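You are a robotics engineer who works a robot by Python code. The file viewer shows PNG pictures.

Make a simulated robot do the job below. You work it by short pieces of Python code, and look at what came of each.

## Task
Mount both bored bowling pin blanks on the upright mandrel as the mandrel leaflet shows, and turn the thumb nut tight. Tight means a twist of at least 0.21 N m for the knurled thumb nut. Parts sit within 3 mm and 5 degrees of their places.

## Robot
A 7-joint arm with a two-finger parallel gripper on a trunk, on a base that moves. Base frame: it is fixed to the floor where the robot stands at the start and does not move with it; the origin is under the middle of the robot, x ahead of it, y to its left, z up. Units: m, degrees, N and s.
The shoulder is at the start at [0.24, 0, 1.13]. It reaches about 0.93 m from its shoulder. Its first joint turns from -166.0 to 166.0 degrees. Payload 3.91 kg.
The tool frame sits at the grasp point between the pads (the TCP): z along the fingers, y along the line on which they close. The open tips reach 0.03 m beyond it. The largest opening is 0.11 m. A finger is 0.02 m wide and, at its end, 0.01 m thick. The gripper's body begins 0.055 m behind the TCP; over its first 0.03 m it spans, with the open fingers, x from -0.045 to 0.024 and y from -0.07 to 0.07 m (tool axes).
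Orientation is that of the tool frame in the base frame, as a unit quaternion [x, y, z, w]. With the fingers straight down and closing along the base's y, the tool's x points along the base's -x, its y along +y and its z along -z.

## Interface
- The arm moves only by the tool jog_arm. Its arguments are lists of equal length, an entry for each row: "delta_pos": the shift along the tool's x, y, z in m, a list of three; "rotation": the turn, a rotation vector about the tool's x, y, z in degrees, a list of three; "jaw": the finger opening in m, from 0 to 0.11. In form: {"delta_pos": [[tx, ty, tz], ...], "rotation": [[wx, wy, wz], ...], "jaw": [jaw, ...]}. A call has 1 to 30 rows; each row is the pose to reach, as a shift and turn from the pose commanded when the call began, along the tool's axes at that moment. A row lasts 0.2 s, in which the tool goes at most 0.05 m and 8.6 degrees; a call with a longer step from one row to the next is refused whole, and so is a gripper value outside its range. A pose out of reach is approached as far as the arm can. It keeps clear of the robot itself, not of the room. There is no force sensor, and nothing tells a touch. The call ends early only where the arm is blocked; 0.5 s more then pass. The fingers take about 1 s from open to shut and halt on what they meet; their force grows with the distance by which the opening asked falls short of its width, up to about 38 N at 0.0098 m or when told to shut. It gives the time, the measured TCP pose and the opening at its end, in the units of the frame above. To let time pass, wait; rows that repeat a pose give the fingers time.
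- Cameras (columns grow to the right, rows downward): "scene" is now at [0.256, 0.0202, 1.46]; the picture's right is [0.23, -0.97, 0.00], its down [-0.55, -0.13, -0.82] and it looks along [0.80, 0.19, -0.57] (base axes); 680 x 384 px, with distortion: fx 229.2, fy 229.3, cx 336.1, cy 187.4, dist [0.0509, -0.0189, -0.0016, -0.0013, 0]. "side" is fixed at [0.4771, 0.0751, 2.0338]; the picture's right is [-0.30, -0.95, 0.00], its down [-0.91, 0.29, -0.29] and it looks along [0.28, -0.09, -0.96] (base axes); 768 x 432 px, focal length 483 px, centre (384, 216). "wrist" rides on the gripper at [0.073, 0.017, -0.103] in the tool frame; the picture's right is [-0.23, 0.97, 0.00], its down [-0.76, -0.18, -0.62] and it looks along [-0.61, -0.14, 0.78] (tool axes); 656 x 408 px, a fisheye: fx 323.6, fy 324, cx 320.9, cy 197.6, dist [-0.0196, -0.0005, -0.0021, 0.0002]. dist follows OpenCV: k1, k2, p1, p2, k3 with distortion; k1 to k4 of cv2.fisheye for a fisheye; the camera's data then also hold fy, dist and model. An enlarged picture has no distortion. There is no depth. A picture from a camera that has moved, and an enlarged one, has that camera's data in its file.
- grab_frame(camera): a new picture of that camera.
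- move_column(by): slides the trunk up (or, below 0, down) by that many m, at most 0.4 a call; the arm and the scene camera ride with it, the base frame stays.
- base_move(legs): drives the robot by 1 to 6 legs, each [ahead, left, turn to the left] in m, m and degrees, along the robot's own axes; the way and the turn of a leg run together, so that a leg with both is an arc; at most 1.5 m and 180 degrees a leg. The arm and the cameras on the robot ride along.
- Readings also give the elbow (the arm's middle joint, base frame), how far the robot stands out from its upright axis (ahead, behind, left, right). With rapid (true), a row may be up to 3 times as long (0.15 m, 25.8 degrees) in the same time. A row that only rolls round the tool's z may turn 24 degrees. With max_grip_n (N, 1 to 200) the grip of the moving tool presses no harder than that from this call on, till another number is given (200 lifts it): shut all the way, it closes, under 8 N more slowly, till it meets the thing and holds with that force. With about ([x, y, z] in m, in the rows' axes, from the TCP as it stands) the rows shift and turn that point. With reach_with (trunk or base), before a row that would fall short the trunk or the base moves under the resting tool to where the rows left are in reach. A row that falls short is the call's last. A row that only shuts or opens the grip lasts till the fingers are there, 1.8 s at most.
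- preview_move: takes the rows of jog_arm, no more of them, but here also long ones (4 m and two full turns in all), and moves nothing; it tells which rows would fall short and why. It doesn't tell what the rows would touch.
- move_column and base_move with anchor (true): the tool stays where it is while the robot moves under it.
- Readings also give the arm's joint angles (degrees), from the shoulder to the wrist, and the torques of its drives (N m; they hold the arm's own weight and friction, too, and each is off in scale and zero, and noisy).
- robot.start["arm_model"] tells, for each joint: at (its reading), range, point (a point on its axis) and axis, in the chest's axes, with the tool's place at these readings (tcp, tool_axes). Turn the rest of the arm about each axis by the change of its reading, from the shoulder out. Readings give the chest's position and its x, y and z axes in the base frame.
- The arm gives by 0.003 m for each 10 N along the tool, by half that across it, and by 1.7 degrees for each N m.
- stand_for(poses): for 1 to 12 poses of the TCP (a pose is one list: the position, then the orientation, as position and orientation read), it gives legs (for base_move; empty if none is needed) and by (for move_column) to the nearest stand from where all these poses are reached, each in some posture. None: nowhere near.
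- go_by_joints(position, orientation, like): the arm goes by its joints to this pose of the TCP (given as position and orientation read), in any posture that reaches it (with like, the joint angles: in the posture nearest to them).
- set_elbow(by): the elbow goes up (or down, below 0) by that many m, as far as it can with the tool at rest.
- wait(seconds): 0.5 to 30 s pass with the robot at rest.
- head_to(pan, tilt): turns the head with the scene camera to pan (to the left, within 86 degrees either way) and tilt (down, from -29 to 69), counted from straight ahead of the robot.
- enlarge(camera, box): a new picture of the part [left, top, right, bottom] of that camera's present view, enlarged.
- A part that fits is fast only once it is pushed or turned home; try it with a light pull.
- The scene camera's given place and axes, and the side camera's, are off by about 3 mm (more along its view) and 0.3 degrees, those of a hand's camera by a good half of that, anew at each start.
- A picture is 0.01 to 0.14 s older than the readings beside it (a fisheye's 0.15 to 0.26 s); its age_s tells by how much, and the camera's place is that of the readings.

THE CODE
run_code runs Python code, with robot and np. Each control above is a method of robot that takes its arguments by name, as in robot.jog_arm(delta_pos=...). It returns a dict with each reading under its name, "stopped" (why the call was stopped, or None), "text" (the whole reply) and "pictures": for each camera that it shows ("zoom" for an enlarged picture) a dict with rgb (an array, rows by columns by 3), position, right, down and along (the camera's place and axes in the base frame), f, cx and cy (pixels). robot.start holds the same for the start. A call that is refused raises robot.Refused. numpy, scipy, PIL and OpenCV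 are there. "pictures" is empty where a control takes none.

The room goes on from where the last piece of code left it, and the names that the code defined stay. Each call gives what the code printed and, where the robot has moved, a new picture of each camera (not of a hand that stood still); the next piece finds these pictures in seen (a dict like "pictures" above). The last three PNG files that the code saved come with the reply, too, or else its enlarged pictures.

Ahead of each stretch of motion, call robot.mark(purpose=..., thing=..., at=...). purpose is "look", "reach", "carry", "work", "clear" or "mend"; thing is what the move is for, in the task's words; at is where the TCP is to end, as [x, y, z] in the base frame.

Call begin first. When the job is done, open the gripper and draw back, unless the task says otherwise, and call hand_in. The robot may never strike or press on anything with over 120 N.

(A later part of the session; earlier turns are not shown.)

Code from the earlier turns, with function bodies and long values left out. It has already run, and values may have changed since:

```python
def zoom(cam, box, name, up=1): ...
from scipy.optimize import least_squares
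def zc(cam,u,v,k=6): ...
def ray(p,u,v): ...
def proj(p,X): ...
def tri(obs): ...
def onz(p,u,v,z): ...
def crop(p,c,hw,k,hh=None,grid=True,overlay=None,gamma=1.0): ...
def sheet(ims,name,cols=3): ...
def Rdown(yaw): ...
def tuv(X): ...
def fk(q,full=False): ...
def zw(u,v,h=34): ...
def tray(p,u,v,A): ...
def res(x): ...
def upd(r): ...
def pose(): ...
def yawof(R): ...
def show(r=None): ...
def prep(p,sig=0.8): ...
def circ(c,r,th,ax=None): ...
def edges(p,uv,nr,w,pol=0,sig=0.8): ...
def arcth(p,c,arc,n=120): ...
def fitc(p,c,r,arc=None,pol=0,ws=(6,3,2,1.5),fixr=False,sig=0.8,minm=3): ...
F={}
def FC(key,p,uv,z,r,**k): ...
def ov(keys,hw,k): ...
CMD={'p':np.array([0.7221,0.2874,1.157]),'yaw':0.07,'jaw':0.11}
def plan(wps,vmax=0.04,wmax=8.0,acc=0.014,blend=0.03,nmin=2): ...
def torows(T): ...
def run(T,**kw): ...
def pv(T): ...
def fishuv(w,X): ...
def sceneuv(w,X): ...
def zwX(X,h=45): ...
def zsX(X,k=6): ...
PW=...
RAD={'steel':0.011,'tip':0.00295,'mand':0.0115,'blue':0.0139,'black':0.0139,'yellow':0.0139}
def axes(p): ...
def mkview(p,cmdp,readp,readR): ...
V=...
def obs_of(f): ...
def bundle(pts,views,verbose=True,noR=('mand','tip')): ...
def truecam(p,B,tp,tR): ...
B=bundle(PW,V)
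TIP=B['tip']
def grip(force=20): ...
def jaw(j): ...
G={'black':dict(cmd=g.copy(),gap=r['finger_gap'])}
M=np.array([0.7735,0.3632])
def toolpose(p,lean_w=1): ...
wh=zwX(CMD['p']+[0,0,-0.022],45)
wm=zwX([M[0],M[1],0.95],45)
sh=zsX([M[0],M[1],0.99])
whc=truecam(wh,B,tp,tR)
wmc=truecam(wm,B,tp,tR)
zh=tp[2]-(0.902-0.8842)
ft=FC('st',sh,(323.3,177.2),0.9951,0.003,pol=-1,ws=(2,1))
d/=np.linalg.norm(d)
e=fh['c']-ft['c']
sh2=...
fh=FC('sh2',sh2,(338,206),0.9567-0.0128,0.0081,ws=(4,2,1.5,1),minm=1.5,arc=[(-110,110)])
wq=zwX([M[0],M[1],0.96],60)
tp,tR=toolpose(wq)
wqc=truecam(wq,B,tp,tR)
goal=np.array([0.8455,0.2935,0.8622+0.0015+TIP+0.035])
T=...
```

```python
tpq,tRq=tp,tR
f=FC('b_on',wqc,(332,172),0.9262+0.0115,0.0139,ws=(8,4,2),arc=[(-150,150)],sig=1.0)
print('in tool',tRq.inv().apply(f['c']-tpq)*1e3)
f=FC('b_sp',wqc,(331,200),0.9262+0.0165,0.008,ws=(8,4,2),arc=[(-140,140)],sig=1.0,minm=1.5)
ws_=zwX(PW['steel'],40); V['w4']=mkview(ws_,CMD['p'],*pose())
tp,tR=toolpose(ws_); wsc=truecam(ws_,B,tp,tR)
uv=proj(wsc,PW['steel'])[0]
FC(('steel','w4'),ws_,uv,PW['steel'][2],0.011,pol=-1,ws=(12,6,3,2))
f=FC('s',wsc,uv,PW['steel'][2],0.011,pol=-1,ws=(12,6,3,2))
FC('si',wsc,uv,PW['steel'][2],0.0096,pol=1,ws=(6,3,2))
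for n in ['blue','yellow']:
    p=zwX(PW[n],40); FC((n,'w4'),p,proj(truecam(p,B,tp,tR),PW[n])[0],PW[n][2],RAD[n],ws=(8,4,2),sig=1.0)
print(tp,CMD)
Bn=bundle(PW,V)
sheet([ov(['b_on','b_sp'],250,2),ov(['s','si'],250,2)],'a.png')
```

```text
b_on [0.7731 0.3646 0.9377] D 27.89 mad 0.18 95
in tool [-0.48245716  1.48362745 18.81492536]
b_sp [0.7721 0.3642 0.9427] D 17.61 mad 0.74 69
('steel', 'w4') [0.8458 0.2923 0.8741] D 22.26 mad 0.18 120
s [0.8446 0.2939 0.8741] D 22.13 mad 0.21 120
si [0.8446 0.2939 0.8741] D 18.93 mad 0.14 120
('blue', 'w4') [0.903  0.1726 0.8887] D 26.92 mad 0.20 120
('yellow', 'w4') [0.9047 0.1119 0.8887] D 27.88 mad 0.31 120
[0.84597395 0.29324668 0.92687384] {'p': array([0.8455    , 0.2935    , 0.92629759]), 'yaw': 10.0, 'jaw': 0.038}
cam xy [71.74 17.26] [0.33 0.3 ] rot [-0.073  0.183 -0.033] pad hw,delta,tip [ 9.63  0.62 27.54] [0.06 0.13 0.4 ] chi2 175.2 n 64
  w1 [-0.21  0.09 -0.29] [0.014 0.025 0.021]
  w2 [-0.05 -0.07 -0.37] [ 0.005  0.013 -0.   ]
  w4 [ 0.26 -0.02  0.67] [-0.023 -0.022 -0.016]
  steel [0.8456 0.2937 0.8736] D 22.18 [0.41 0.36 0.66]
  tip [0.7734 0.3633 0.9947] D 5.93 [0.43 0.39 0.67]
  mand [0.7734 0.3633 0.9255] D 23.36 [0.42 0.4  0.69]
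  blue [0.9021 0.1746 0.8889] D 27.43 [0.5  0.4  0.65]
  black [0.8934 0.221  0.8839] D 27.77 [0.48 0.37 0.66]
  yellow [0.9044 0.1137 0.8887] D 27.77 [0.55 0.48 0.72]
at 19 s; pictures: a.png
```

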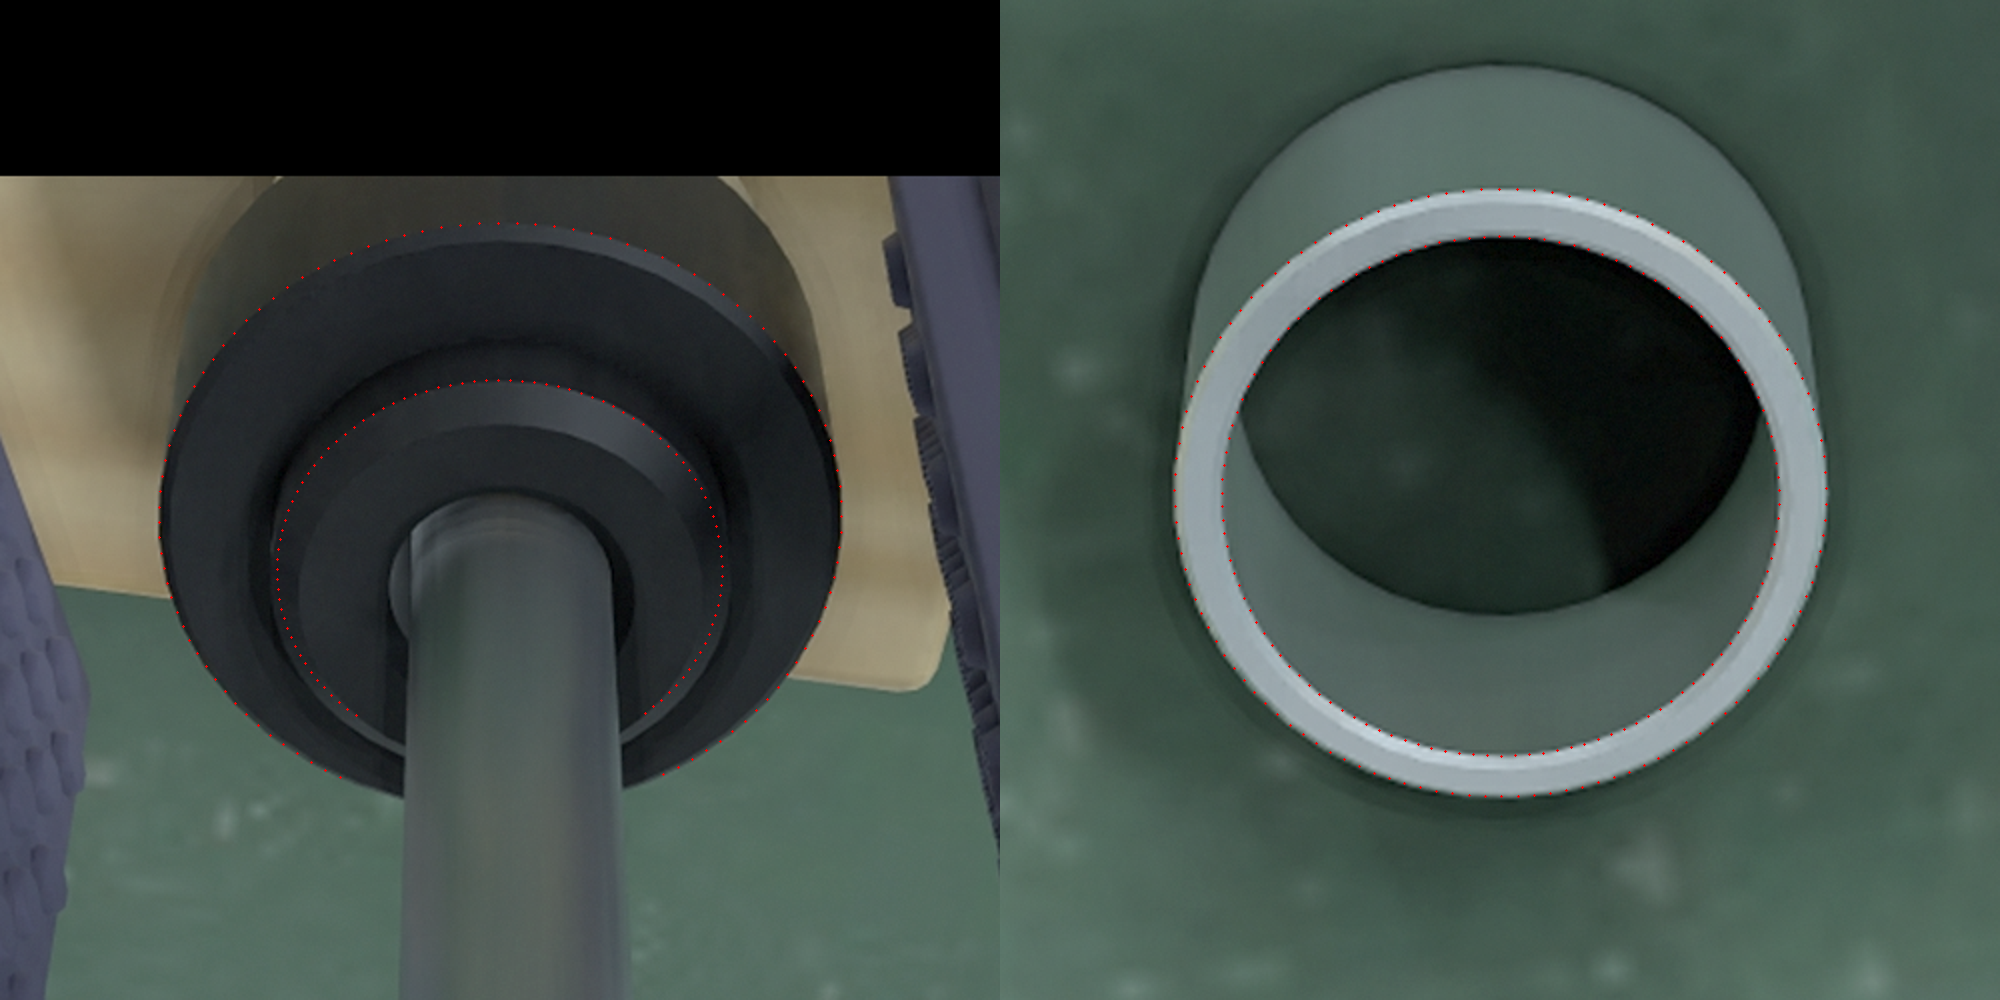

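```python
del F[('blue','w4')]
Bn=bundle(PW,V)
def fitz(p,c,r,arc,ws=(8,4,2),sig=1.0):
    z=c[2]
    for w in ws:
        cc=np.r_[c[:2],z]; th=arcth(p,cc,arc); uv=proj(p,circ(cc,r,th)); nr=uv-proj(p,cc); nr/=np.linalg.norm(nr,axis=1)[:,None]
        e,m=edges(p,uv,nr,w,0,sig); k=m>2
        z=least_squares(lambda y:((proj(p,circ([c[0],c[1],y[0]],r,th))-e)*nr).sum(1)[k],[z],loss='cauchy',x_scale=1e-3).x[0]
    return z
zb=fitz(wsc,F['s']['c']-[0,0,0.0115],F['s']['r'],[(-50,50)]); print('steel bottom',zb)
g=np.r_[CMD['p'][:2]+(F['s']['c'][:2]-tp[:2]), zb-0.0002+0.0016+TIP-(tp[2]-CMD['p'][2])]; print(g)
```

```text
cam xy [71.58 17.16] [0.33 0.3 ] rot [-0.103  0.244 -0.05 ] pad hw,delta,tip [ 9.62  0.6  27.58] [0.06 0.13 0.4 ] chi2 14.9 n 60
  w1 [-0.25  0.11 -0.03] [0.018 0.018 0.017]
  w2 [-0.28  0.05 -0.09] [-0.001  0.008  0.007]
  w4 [ 0.53 -0.16  0.12] [-0.018 -0.013 -0.016]
  steel [0.8454 0.2938 0.8738] D 22.14 [0.41 0.36 0.66]
  tip [0.7732 0.3634 0.9951] D 5.92 [0.43 0.4  0.67]
  mand [0.7732 0.3634 0.9257] D 23.36 [0.42 0.4  0.69]
  blue [0.9022 0.1748 0.8883] D 27.80 [0.52 0.4  0.7 ]
  black [0.8932 0.2212 0.8839] D 27.79 [0.48 0.37 0.66]
  yellow [0.9046 0.1135 0.888 ] D 27.85 [0.55 0.49 0.73]
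steel bottom 0.863024829124472
[0.84414246 0.29419075 0.89144616]
at 19 s; pictures: none, as the robot has not moved
```

```python
def plan2(wps,vmax=0.042,wmax=8.0,acc=0.013,blend=0.03,slow=None):
    D=plan(wps,vmax=0.001,wmax=0.2,acc=1.0,blend=blend)
    D=np.vstack([np.r_[CMD['p'],CMD['yaw'],CMD['jaw']],D])
    ds=np.maximum(np.maximum(np.linalg.norm(np.diff(D[:,:3],axis=0),axis=1),abs(np.diff(D[:,3]))/wmax*vmax),1e-9); S=np.r_[0,np.cumsum(ds)]
    v=np.full(len(D),vmax)
    if slow is not None: v=np.minimum(v,[slow(d) for d in D])
    v[0]=acc*0.3; v[-1]=acc*0.1
    for i in range(1,len(D)): v[i]=min(v[i],np.sqrt(v[i-1]**2+2*acc*ds[i-1]))
    for i in range(len(D)-2,-1,-1): v[i]=min(v[i],np.sqrt(v[i+1]**2+2*acc*ds[i]))
    t=np.r_[0,np.cumsum(ds/((v[1:]+v[:-1])/2))]; n=int(np.ceil(t[-1])); tt=np.arange(1,n+1)*t[-1]/n
    return np.stack([np.interp(tt,t,D[:,c]) for c in range(5)],1)
near=lambda d: 0.014 if (np.hypot(*(d[:2]-M))<0.012 and d[2]>1.02) else 0.042
robot.mark(purpose='reach',thing='steel tube',at=[float(x) for x in g])
run(plan([(g+[0,0,0.015],None,None),(g,10,0.038)],acc=0.009,blend=0.01))
r=grip(18); G['steel']=dict(cmd=g.copy(),gap=r['finger_gap'])
if 0.017<r['finger_gap']<0.024:
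    M2=M+np.array([-0.0003,0.0008])
    robot.mark(purpose='carry',thing='steel tube',at=[0.7732,0.364,0.9675])
    T=plan2([(np.r_[g[:2]+[-0.004,0.004],1.04],14,0),(np.r_[M2,1.056],28,0),(np.r_[M2,0.9748],28,0)],blend=[0.05,0.014],slow=near)
    print(T.round(3)); run(T); upd(robot.wait(seconds=0.5))
    wh=zwX(CMD['p']+[0,0,-0.025],45); tp,tR=toolpose(wh); whc=truecam(wh,B,tp,tR); sh=zsX([M[0],M[1],0.96])
    crop(whc,(328,328),328,2,gamma=0.7).save('a.png'); crop(sh,(340,200),100,6,gamma=0.6).save('b.png')
```

```text
t 20.2 pos [0.8444, 0.2945, 0.8918] yaw 10.21 lean [-0.12  0.1 ] gap 0.0376 stop None
  q [-99.0, 92.7, 97.3, 124.0, 91.8, 82.7, 144.9] tau [0.21, 14.09, -8.41, 0.42, 0.03, 0.12, -0.08] elbow [0.5065, 0.4091, 1.1448] base [0.2877, 0.0494, 0.2] chest [0.4297, 0.0516, 1.1323]
  err mm [0.3 0.3 0.4] rows 4
t 22.2 pos [0.8444, 0.2945, 0.8919] yaw 10.21 lean [-0.12  0.1 ] gap 0.0003 stop None
  q [-99.0, 92.7, 97.2, 124.0, 91.8, 82.7, 144.9] tau [0.42, 13.69, -8.29, 0.33, 0.05, 0.07, -0.09] elbow [0.5065, 0.4091, 1.1448] base [0.2877, 0.0494, 0.2] chest [0.4297, 0.0516, 1.1323]
  err mm [0.3 0.3 0.5] rows 1
at 22 s; pictures: scene, wrist, side
```

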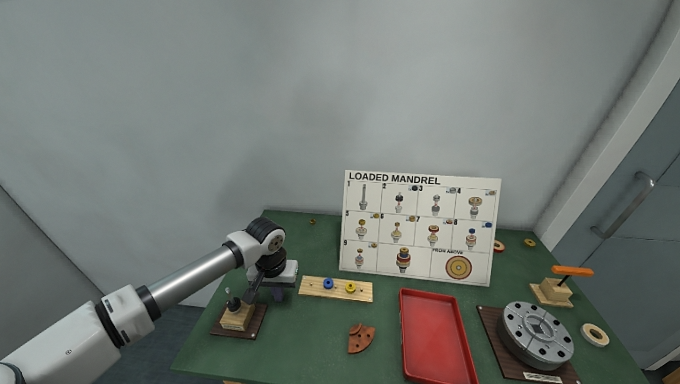

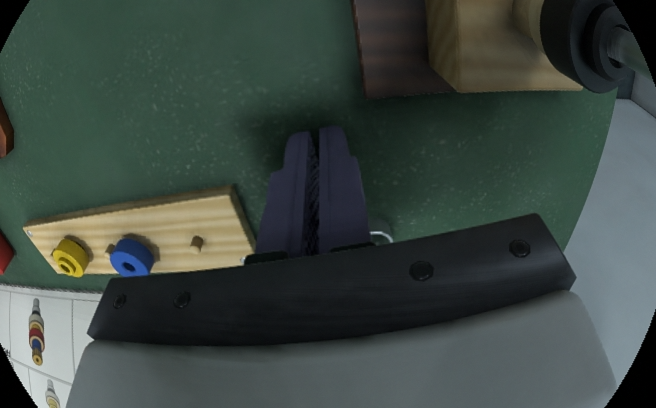

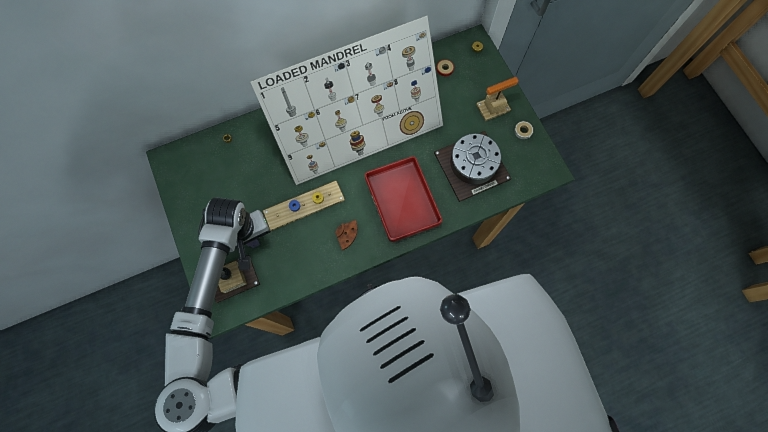

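```python
p1=zw(372,232,40); tp,tR=toolpose(p1); p1c=truecam(p1,B,tp,tR)
crop(p1c,(328,328),328,1,gamma=0.7).save('a.png')
zoom('side',[215,190,300,260],'b.png',1.5)
zoom('scene',[240,240,330,310],'c.png',1.5)
print(onz(p1c,380,370,0.874))
```

```text
[0.89443916 0.32412226 0.874     ]
at 22 s; pictures: a.png, b.png, c.png
```

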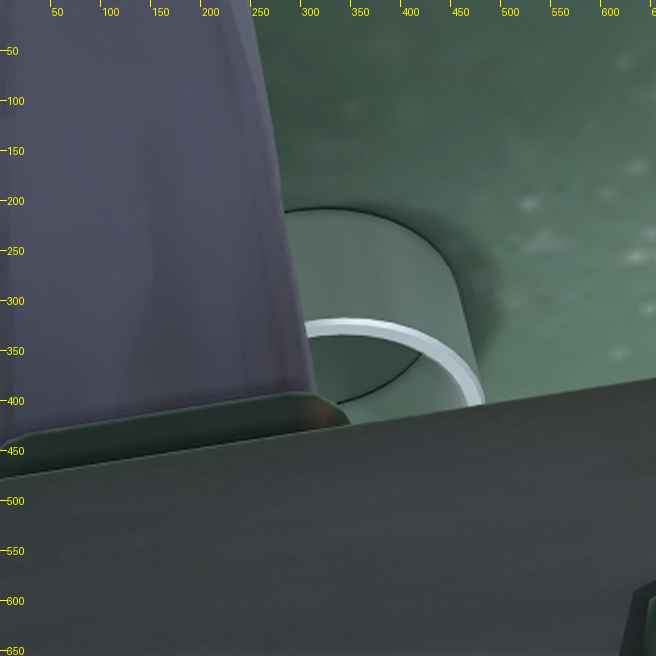

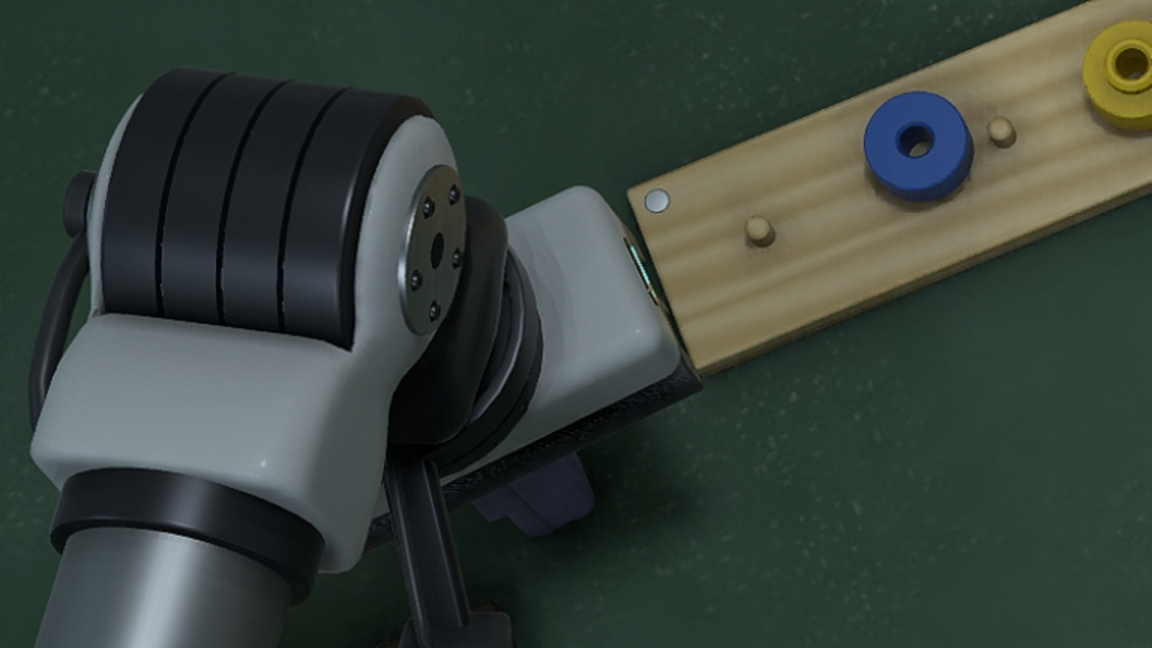

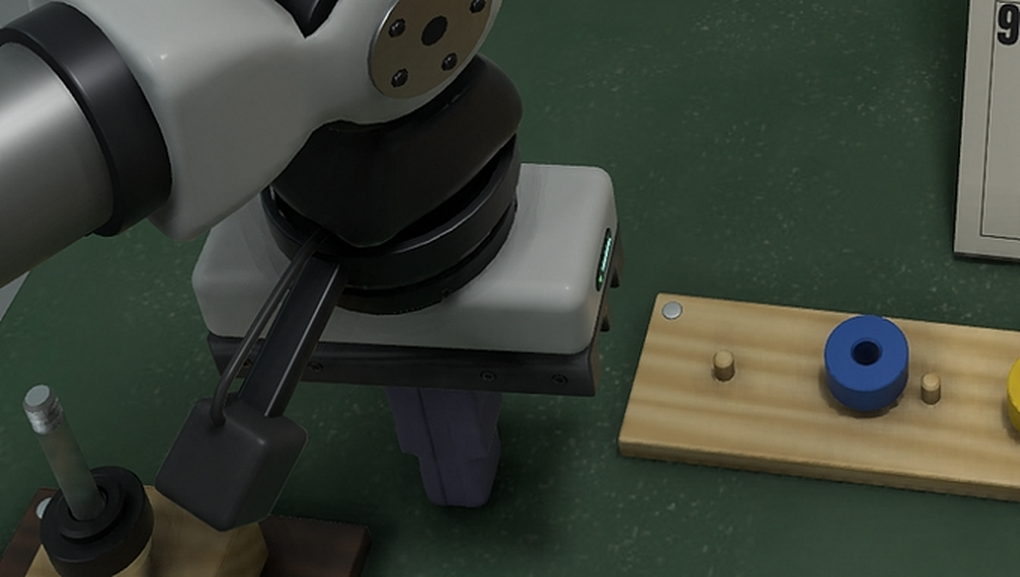

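```python
c0=onz(p1c,350,415,0.8741)
f=fitc(p1c,c0,0.01105,arc=[(-70,15)],pol=-1,fixr=True,ws=(25,12,6,3)); print(f['c'],f['mad'])
f2=fitc(p1c,c0,0.01105,arc=[(-15,70)],pol=-1,fixr=True,ws=(25,12,6,3)); print(f2['c'],f2['mad'])
f=f if f['mad']<f2['mad'] else f2
F['x']=f; ov(['x'],200,2).save('a.png')
goal=np.r_[f['c'][:2],0.9185]
robot.mark(purpose='mend',thing='steel tube',at=[float(goal[0]),float(goal[1]),0.8914])
T=plan2([(CMD['p']+[0.004,0.002,0.036],10,0.038),(goal+[-0.01,-0.005,0.008],10,0.038),(goal,10,0.038)],blend=[0.018,0.01],acc=0.01)
T[:,4]=0.038; print(T.round(3))
run(T); upd(robot.wait(seconds=0.5))
ws_=zwX(np.r_[goal[:2],0.874],40); tp,tR=toolpose(ws_); wsc=truecam(ws_,B,tp,tR)
f=FC('s',wsc,proj(wsc,np.r_[goal[:2],0.8741])[0],0.8741,0.011,pol=-1,ws=(30,15,6,3,2))
ov(['s'],250,2).save('b.png'); print(tp)
```

```text
[0.90022897 0.32088705 0.8741    ] 0.14486584262508384
[0.90015271 0.32254971 0.8741    ] 1.8663783737872692
[[ 0.845  0.295  0.899 10.     0.038]
 [ 0.847  0.296  0.914 10.     0.038]
 [ 0.864  0.304  0.927 10.     0.038]
 [ 0.885  0.313  0.926 10.     0.038]
 [ 0.896  0.319  0.922 10.     0.038]
 [ 0.9    0.321  0.918 10.     0.038]]
t 24.0 pos [0.9001, 0.3202, 0.918] yaw 10.10 lean [-0.12  0.1 ] gap 0.0381 stop None
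  q [-91.7, 94.2, 94.2, 112.3, 87.7, 84.8, 149.6] tau [0.5, 14.81, -8.83, 0.03, 0.11, 0.0, -0.14] elbow [0.5508, 0.4132, 1.1556] base [0.2877, 0.0494, 0.2] chest [0.4296, 0.0516, 1.1323]
  err mm [-0.1 -0.7 -0.5] rows 6
s [0.9012 0.3209 0.8741] D 22.14 mad 0.22 120
[0.89996942 0.32047592 0.91843376]
at 24 s; pictures: scene, wrist, side, a.png, b.png
```

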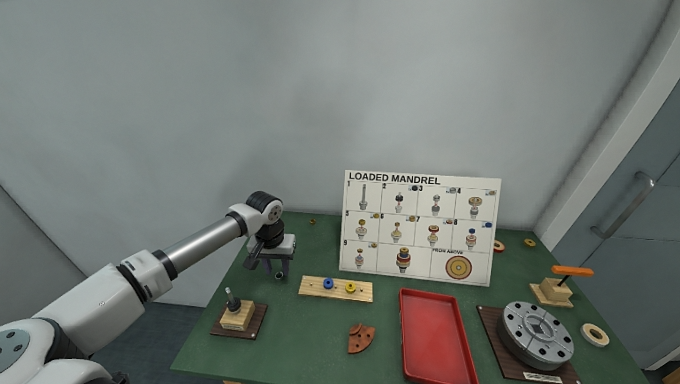

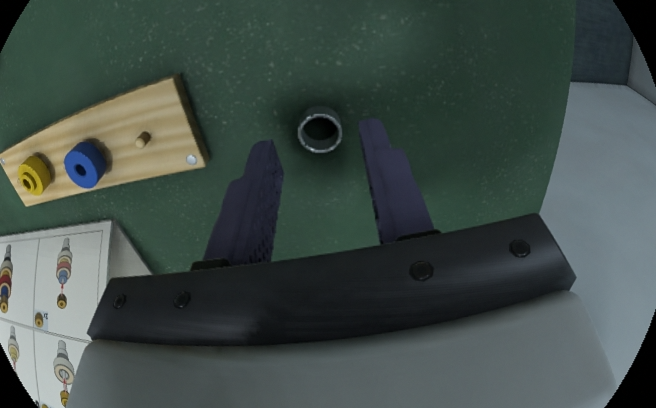

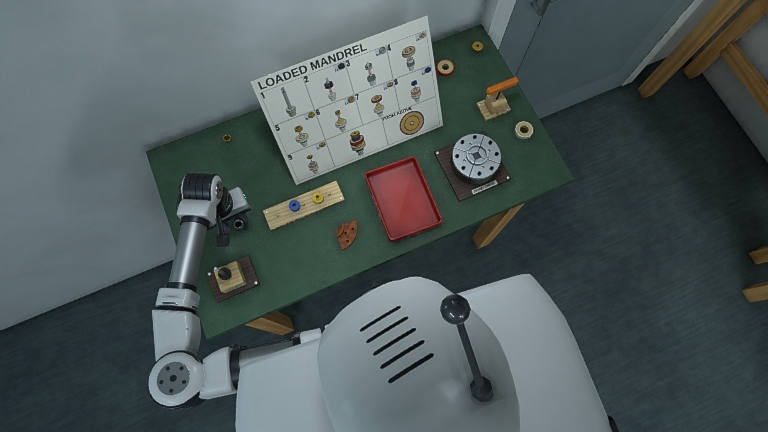

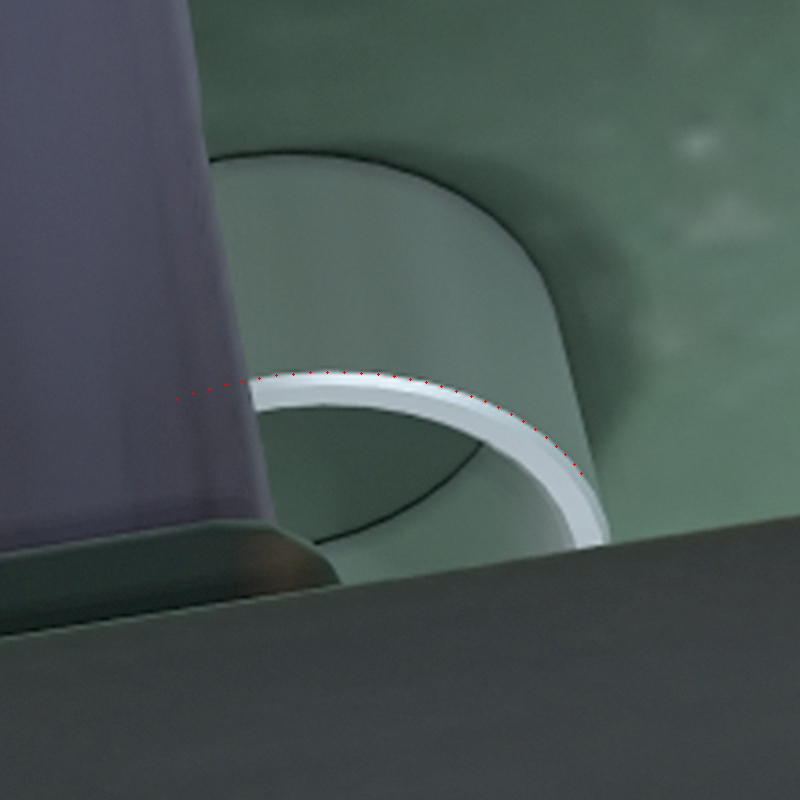

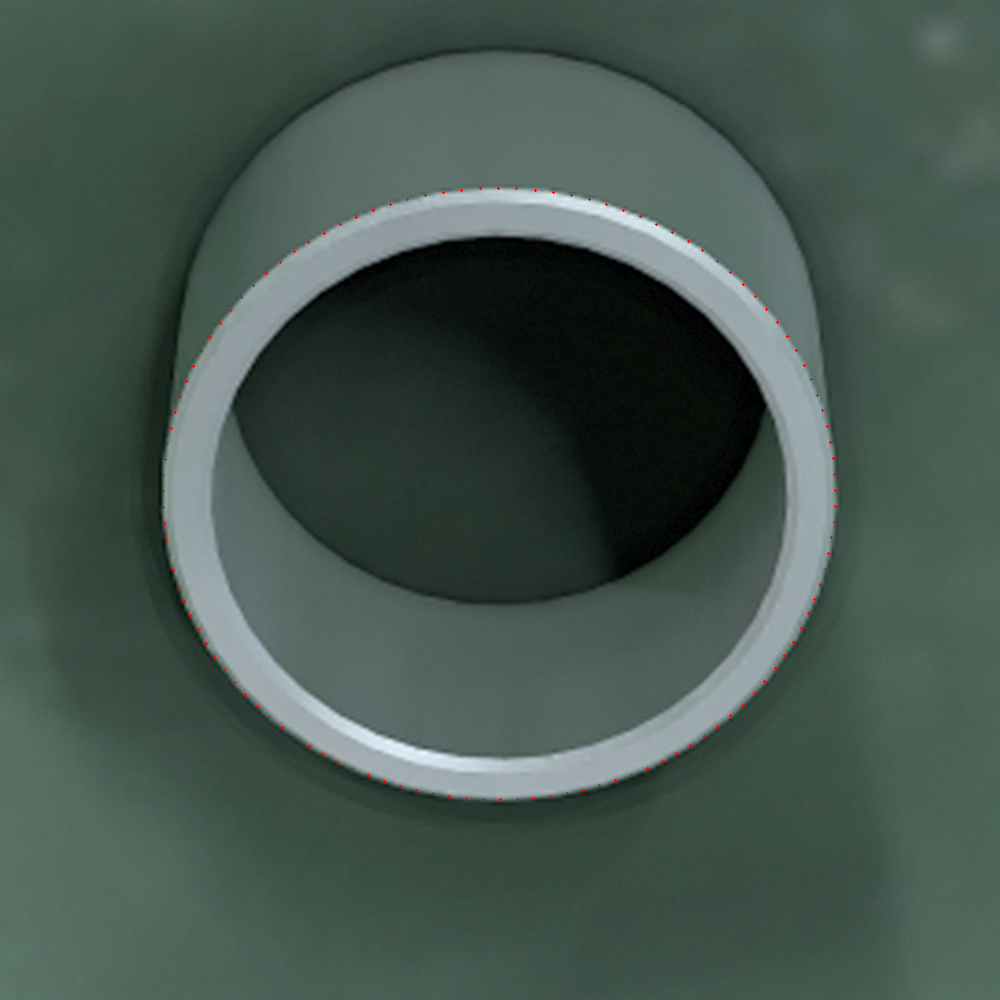

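```python
g=np.r_[CMD['p'][:2]+(F['s']['c'][:2]-tp[:2]), 0.8912]; print(g)
T=plan([(g+[0,0,0.014],None,None),(g,10,0.031)],acc=0.008,blend=0.008); T[:,4]=0.031
run(T); upd(robot.wait(seconds=0.5))
ws_=zwX(np.r_[g[:2],0.872],45); tp,tR=toolpose(ws_); wsc=truecam(ws_,B,tp,tR)
f=FC('s',wsc,proj(wsc,np.r_[g[:2],0.8741])[0],0.8741,0.011,pol=-1,ws=(20,10,6,3,2))
print('in tool',tR.inv().apply(f['c']-tp)*1e3)
ov(['s'],320,2).save('b.png')
sg=zsX(np.r_[g[:2],0.875]); crop(sg,(340,192),80,6,gamma=0.6).save('c.png')
```

```text
[0.90146404 0.32131609 0.8912    ]
t 26.2 pos [0.9012, 0.3214, 0.891] yaw 10.21 lean [-0.11 -0.01] gap 0.0352 stop None
  q [-91.3, 92.4, 97.1, 111.7, 90.4, 82.8, 149.7] tau [0.58, 14.86, -8.66, 0.07, 0.04, 0.04, -0.08] elbow [0.5536, 0.4112, 1.1432] base [0.2877, 0.0494, 0.2] chest [0.4297, 0.0516, 1.1323]
  err mm [-0.3  0.1 -0.2] rows 4
s [0.901  0.3203 0.8741] D 22.04 mad 0.24 120
in tool [ 0.43627632 -0.89687129 16.97132679]
at 27 s; pictures: scene, wrist, side, b.png, c.png
```

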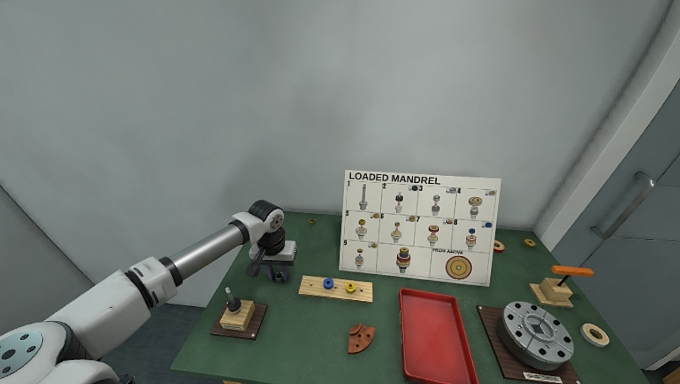

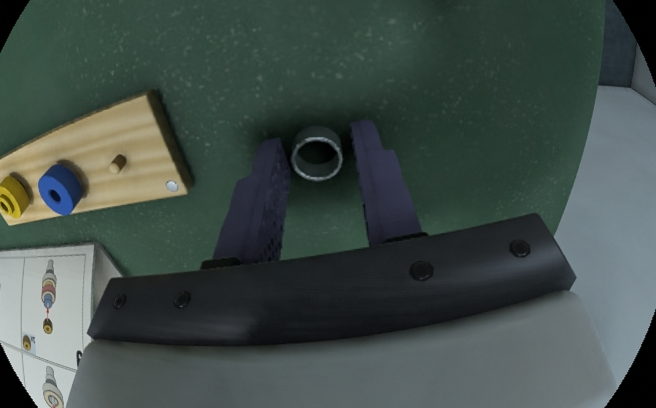

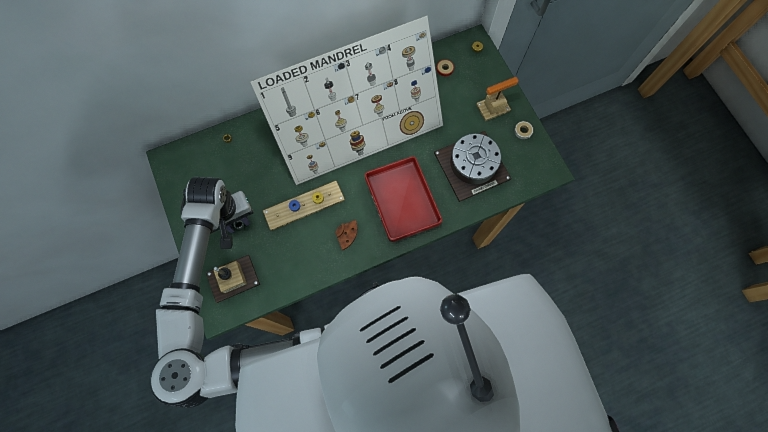

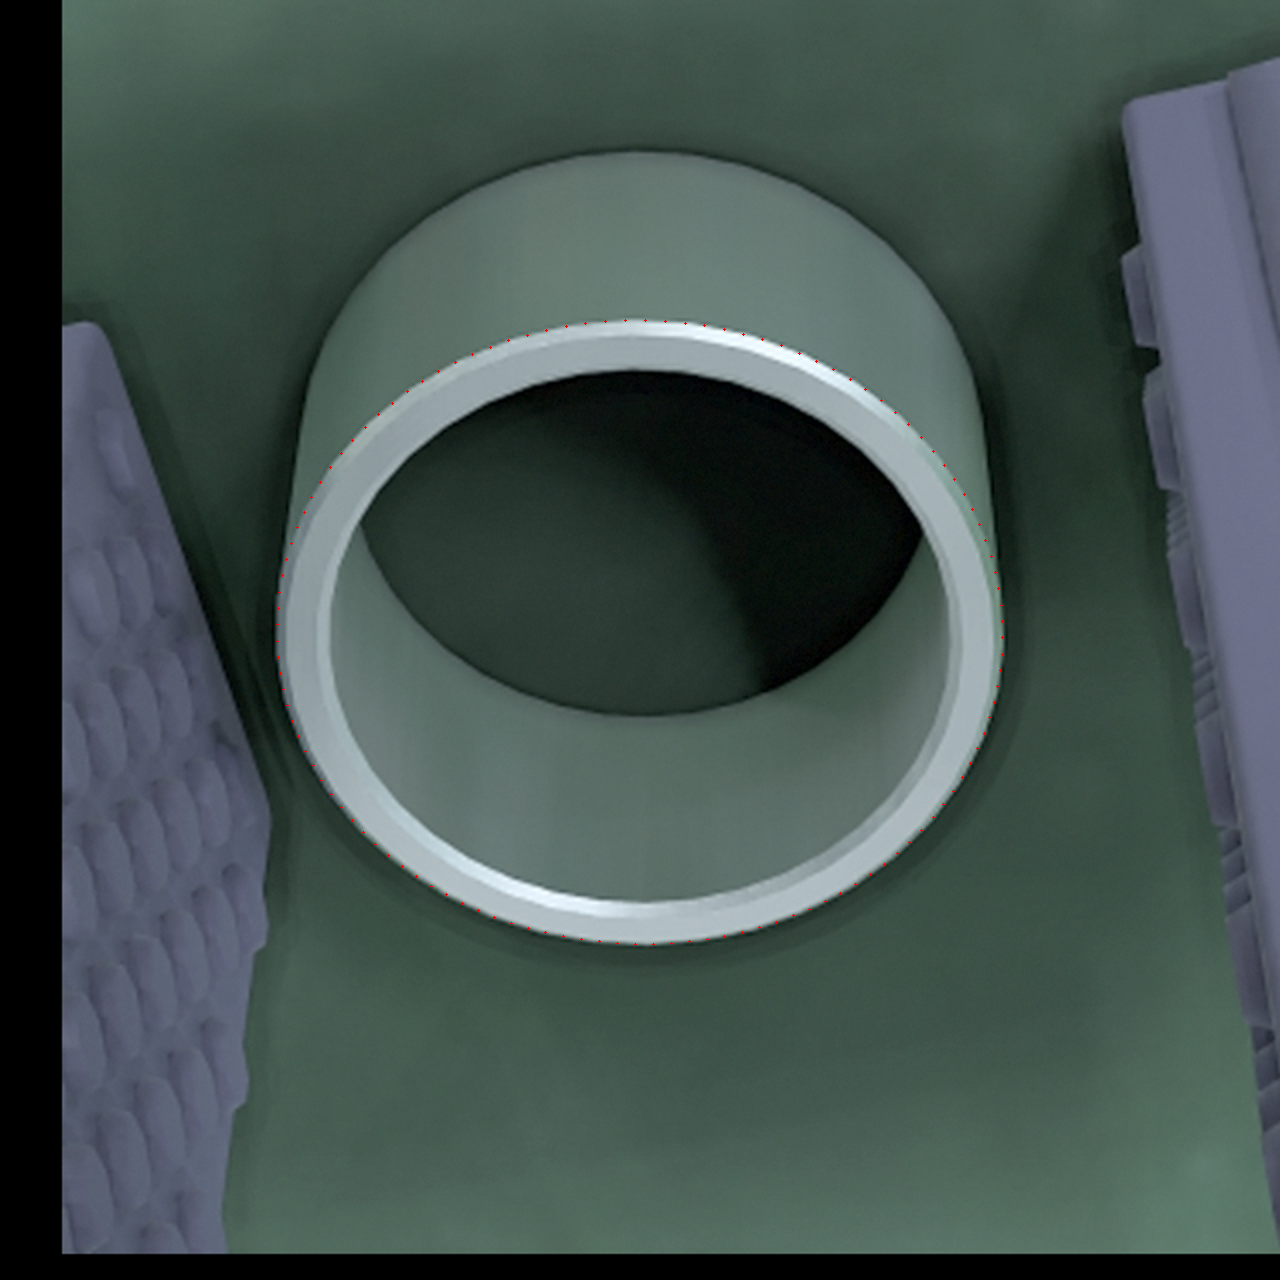

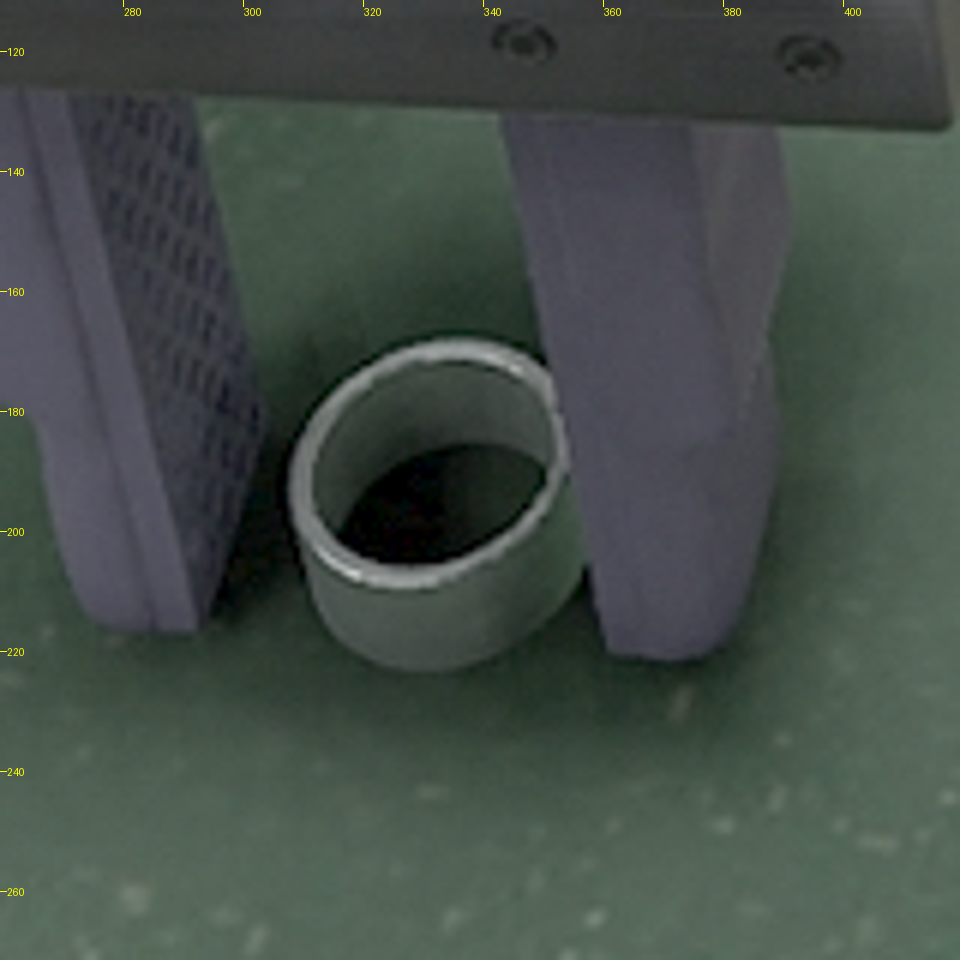

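```python
show()
r=run(np.array([np.r_[CMD['p'],CMD['yaw'],0.020]]),max_grip_n=5)
upd(robot.wait(seconds=0.5)); show()
ws_=zwX(np.r_[g[:2],0.872],45); tp,tR=toolpose(ws_); wsc=truecam(ws_,B,tp,tR)
f=FC('s',wsc,proj(wsc,np.r_[g[:2],0.8741])[0],0.8741,0.011,pol=-1,ws=(20,10,6,3,2))
print('in tool',tR.inv().apply(f['c']-tp)*1e3)
ov(['s'],320,1).save('b.png')
```

```text
t 26.7 pos [0.9013, 0.3214, 0.891] yaw 10.21 lean [-0.11 -0.01] gap 0.0314 stop None
  q [-91.3, 92.4, 97.1, 111.7, 90.4, 82.8, 149.7] tau [0.55, 15.16, -8.7, -0.1, 0.03, 0.05, -0.09] elbow [0.5536, 0.4112, 1.1432] base [0.2877, 0.0494, 0.2] chest [0.4297, 0.0516, 1.1323]
t 28.3 pos [0.9013, 0.3214, 0.891] yaw 10.21 lean [-0.11 -0.01] gap 0.0217 stop None
  q [-91.3, 92.4, 97.1, 111.7, 90.4, 82.8, 149.7] tau [0.51, 15.04, -8.71, -0.04, 0.03, 0.05, -0.08] elbow [0.5536, 0.4112, 1.1432] base [0.2877, 0.0494, 0.2] chest [0.4297, 0.0516, 1.1323]
  err mm [-0.2  0.1 -0.2] rows 1
t 28.8 pos [0.9013, 0.3214, 0.891] yaw 10.21 lean [-0.11 -0.01] gap 0.0217 stop None
  q [-91.3, 92.4, 97.1, 111.7, 90.4, 82.8, 149.7] tau [0.48, 15.23, -8.72, 0.05, 0.04, 0.01, -0.1] elbow [0.5536, 0.4112, 1.1432] base [0.2877, 0.0494, 0.2] chest [0.4297, 0.0516, 1.1323]
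s [0.9008 0.3214 0.8741] D 22.03 mad 0.21 105
in tool [ 0.42045209  0.14311659 16.97265473]
at 29 s; pictures: scene, wrist, side, b.png
```

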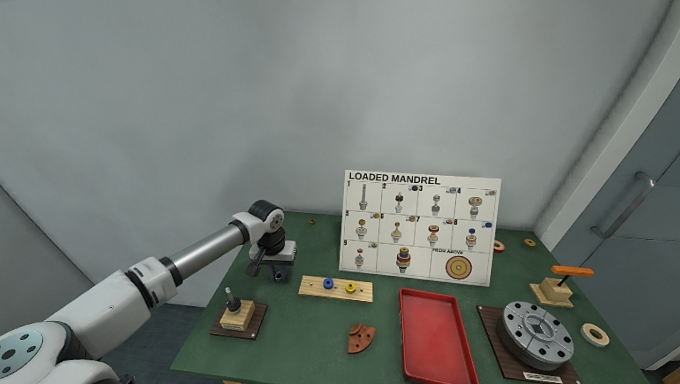

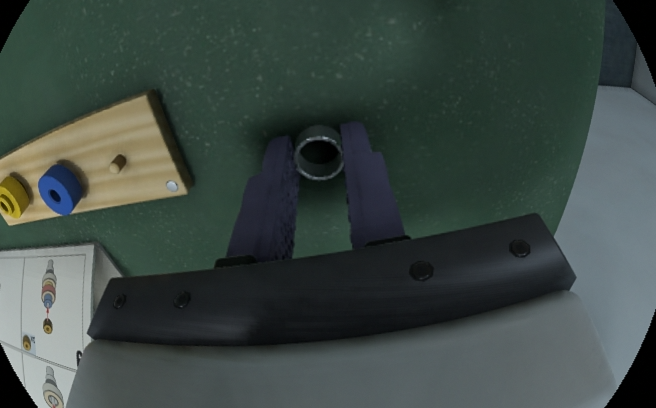

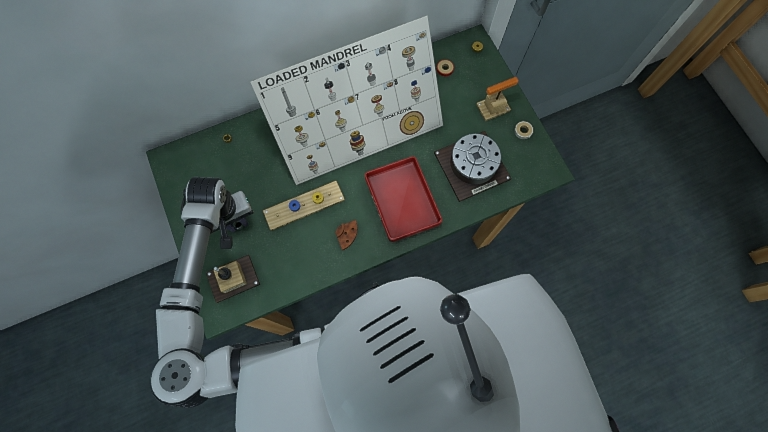

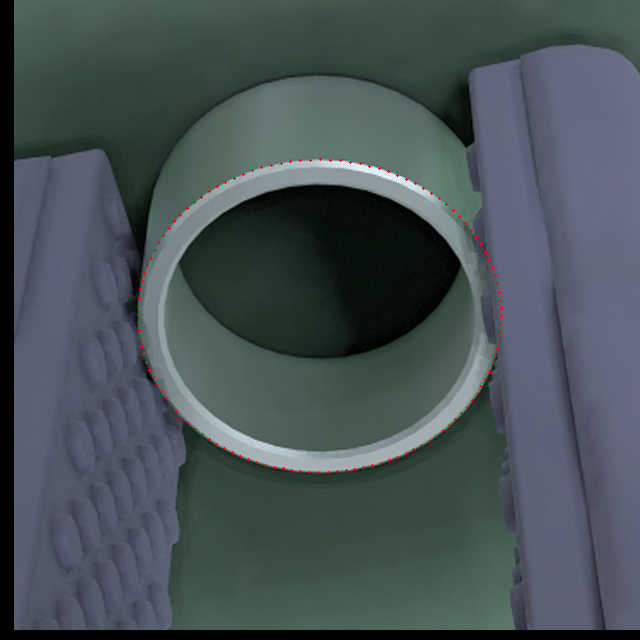

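```python
J=0.020
M2=M+np.array([-0.0001,0.0010])
robot.mark(purpose='carry',thing='steel tube',at=[0.7734,0.3642,0.967])
T=plan2([(np.r_[g[:2]+[-0.012,0.004],1.035],14,J),(np.r_[M2,1.056],28,J),(np.r_[M2,0.9742],28,J)],blend=[0.065,0.014],slow=near)
print(T.round(3)); run(T); upd(robot.wait(seconds=0.5))
wh=zwX(CMD['p']+[0,0,-0.025],45); tp,tR=toolpose(wh); whc=truecam(wh,B,tp,tR); sh=zsX([M[0],M[1],0.96])
crop(whc,(328,328),328,2,gamma=0.7).save('a.png'); crop(sh,(340,200),100,6,gamma=0.6).save('b.png')
```

```text
[[9.0100e-01 3.2200e-01 9.0100e-01 1.0275e+01 2.0000e-02]
 [8.9900e-01 3.2200e-01 9.2300e-01 1.0891e+01 2.0000e-02]
 [8.9600e-01 3.2300e-01 9.5800e-01 1.1848e+01 2.0000e-02]
 [8.8900e-01 3.2500e-01 9.9800e-01 1.3344e+01 2.0000e-02]
 [8.6700e-01 3.3300e-01 1.0300e+00 1.6551e+01 2.0000e-02]
 [8.3200e-01 3.4500e-01 1.0450e+00 2.0952e+01 2.0000e-02]
 [8.0200e-01 3.5400e-01 1.0510e+00 2.4500e+01 2.0000e-02]
 [7.8400e-01 3.6000e-01 1.0540e+00 2.6666e+01 2.0000e-02]
 [7.7400e-01 3.6400e-01 1.0480e+00 2.7906e+01 2.0000e-02]
 [7.7300e-01 3.6400e-01 1.0340e+00 2.8000e+01 2.0000e-02]
 [7.7300e-01 3.6400e-01 1.0210e+00 2.8000e+01 2.0000e-02]
 [7.7300e-01 3.6400e-01 1.0010e+00 2.8000e+01 2.0000e-02]
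 [7.7300e-01 3.6400e-01 9.8200e-01 2.8000e+01 2.0000e-02]
 [7.7300e-01 3.6400e-01 9.7400e-01 2.8000e+01 2.0000e-02]]
t 31.9 pos [0.773, 0.3661, 0.9756] yaw 28.02 lean [-0.06  0.22] gap 0.0217 stop None
  q [-114.5, 97.4, 86.3, 124.1, 82.0, 88.9, 142.4] tau [0.58, 13.62, -8.39, -0.65, 0.08, -0.06, -0.13] elbow [0.4107, 0.3917, 1.1835] base [0.2877, 0.0493, 0.2] chest [0.4297, 0.0516, 1.1323]
  err mm [-0.4  1.9  1.4] rows 14
at 32 s; pictures: scene, wrist, side, a.png, b.png
```

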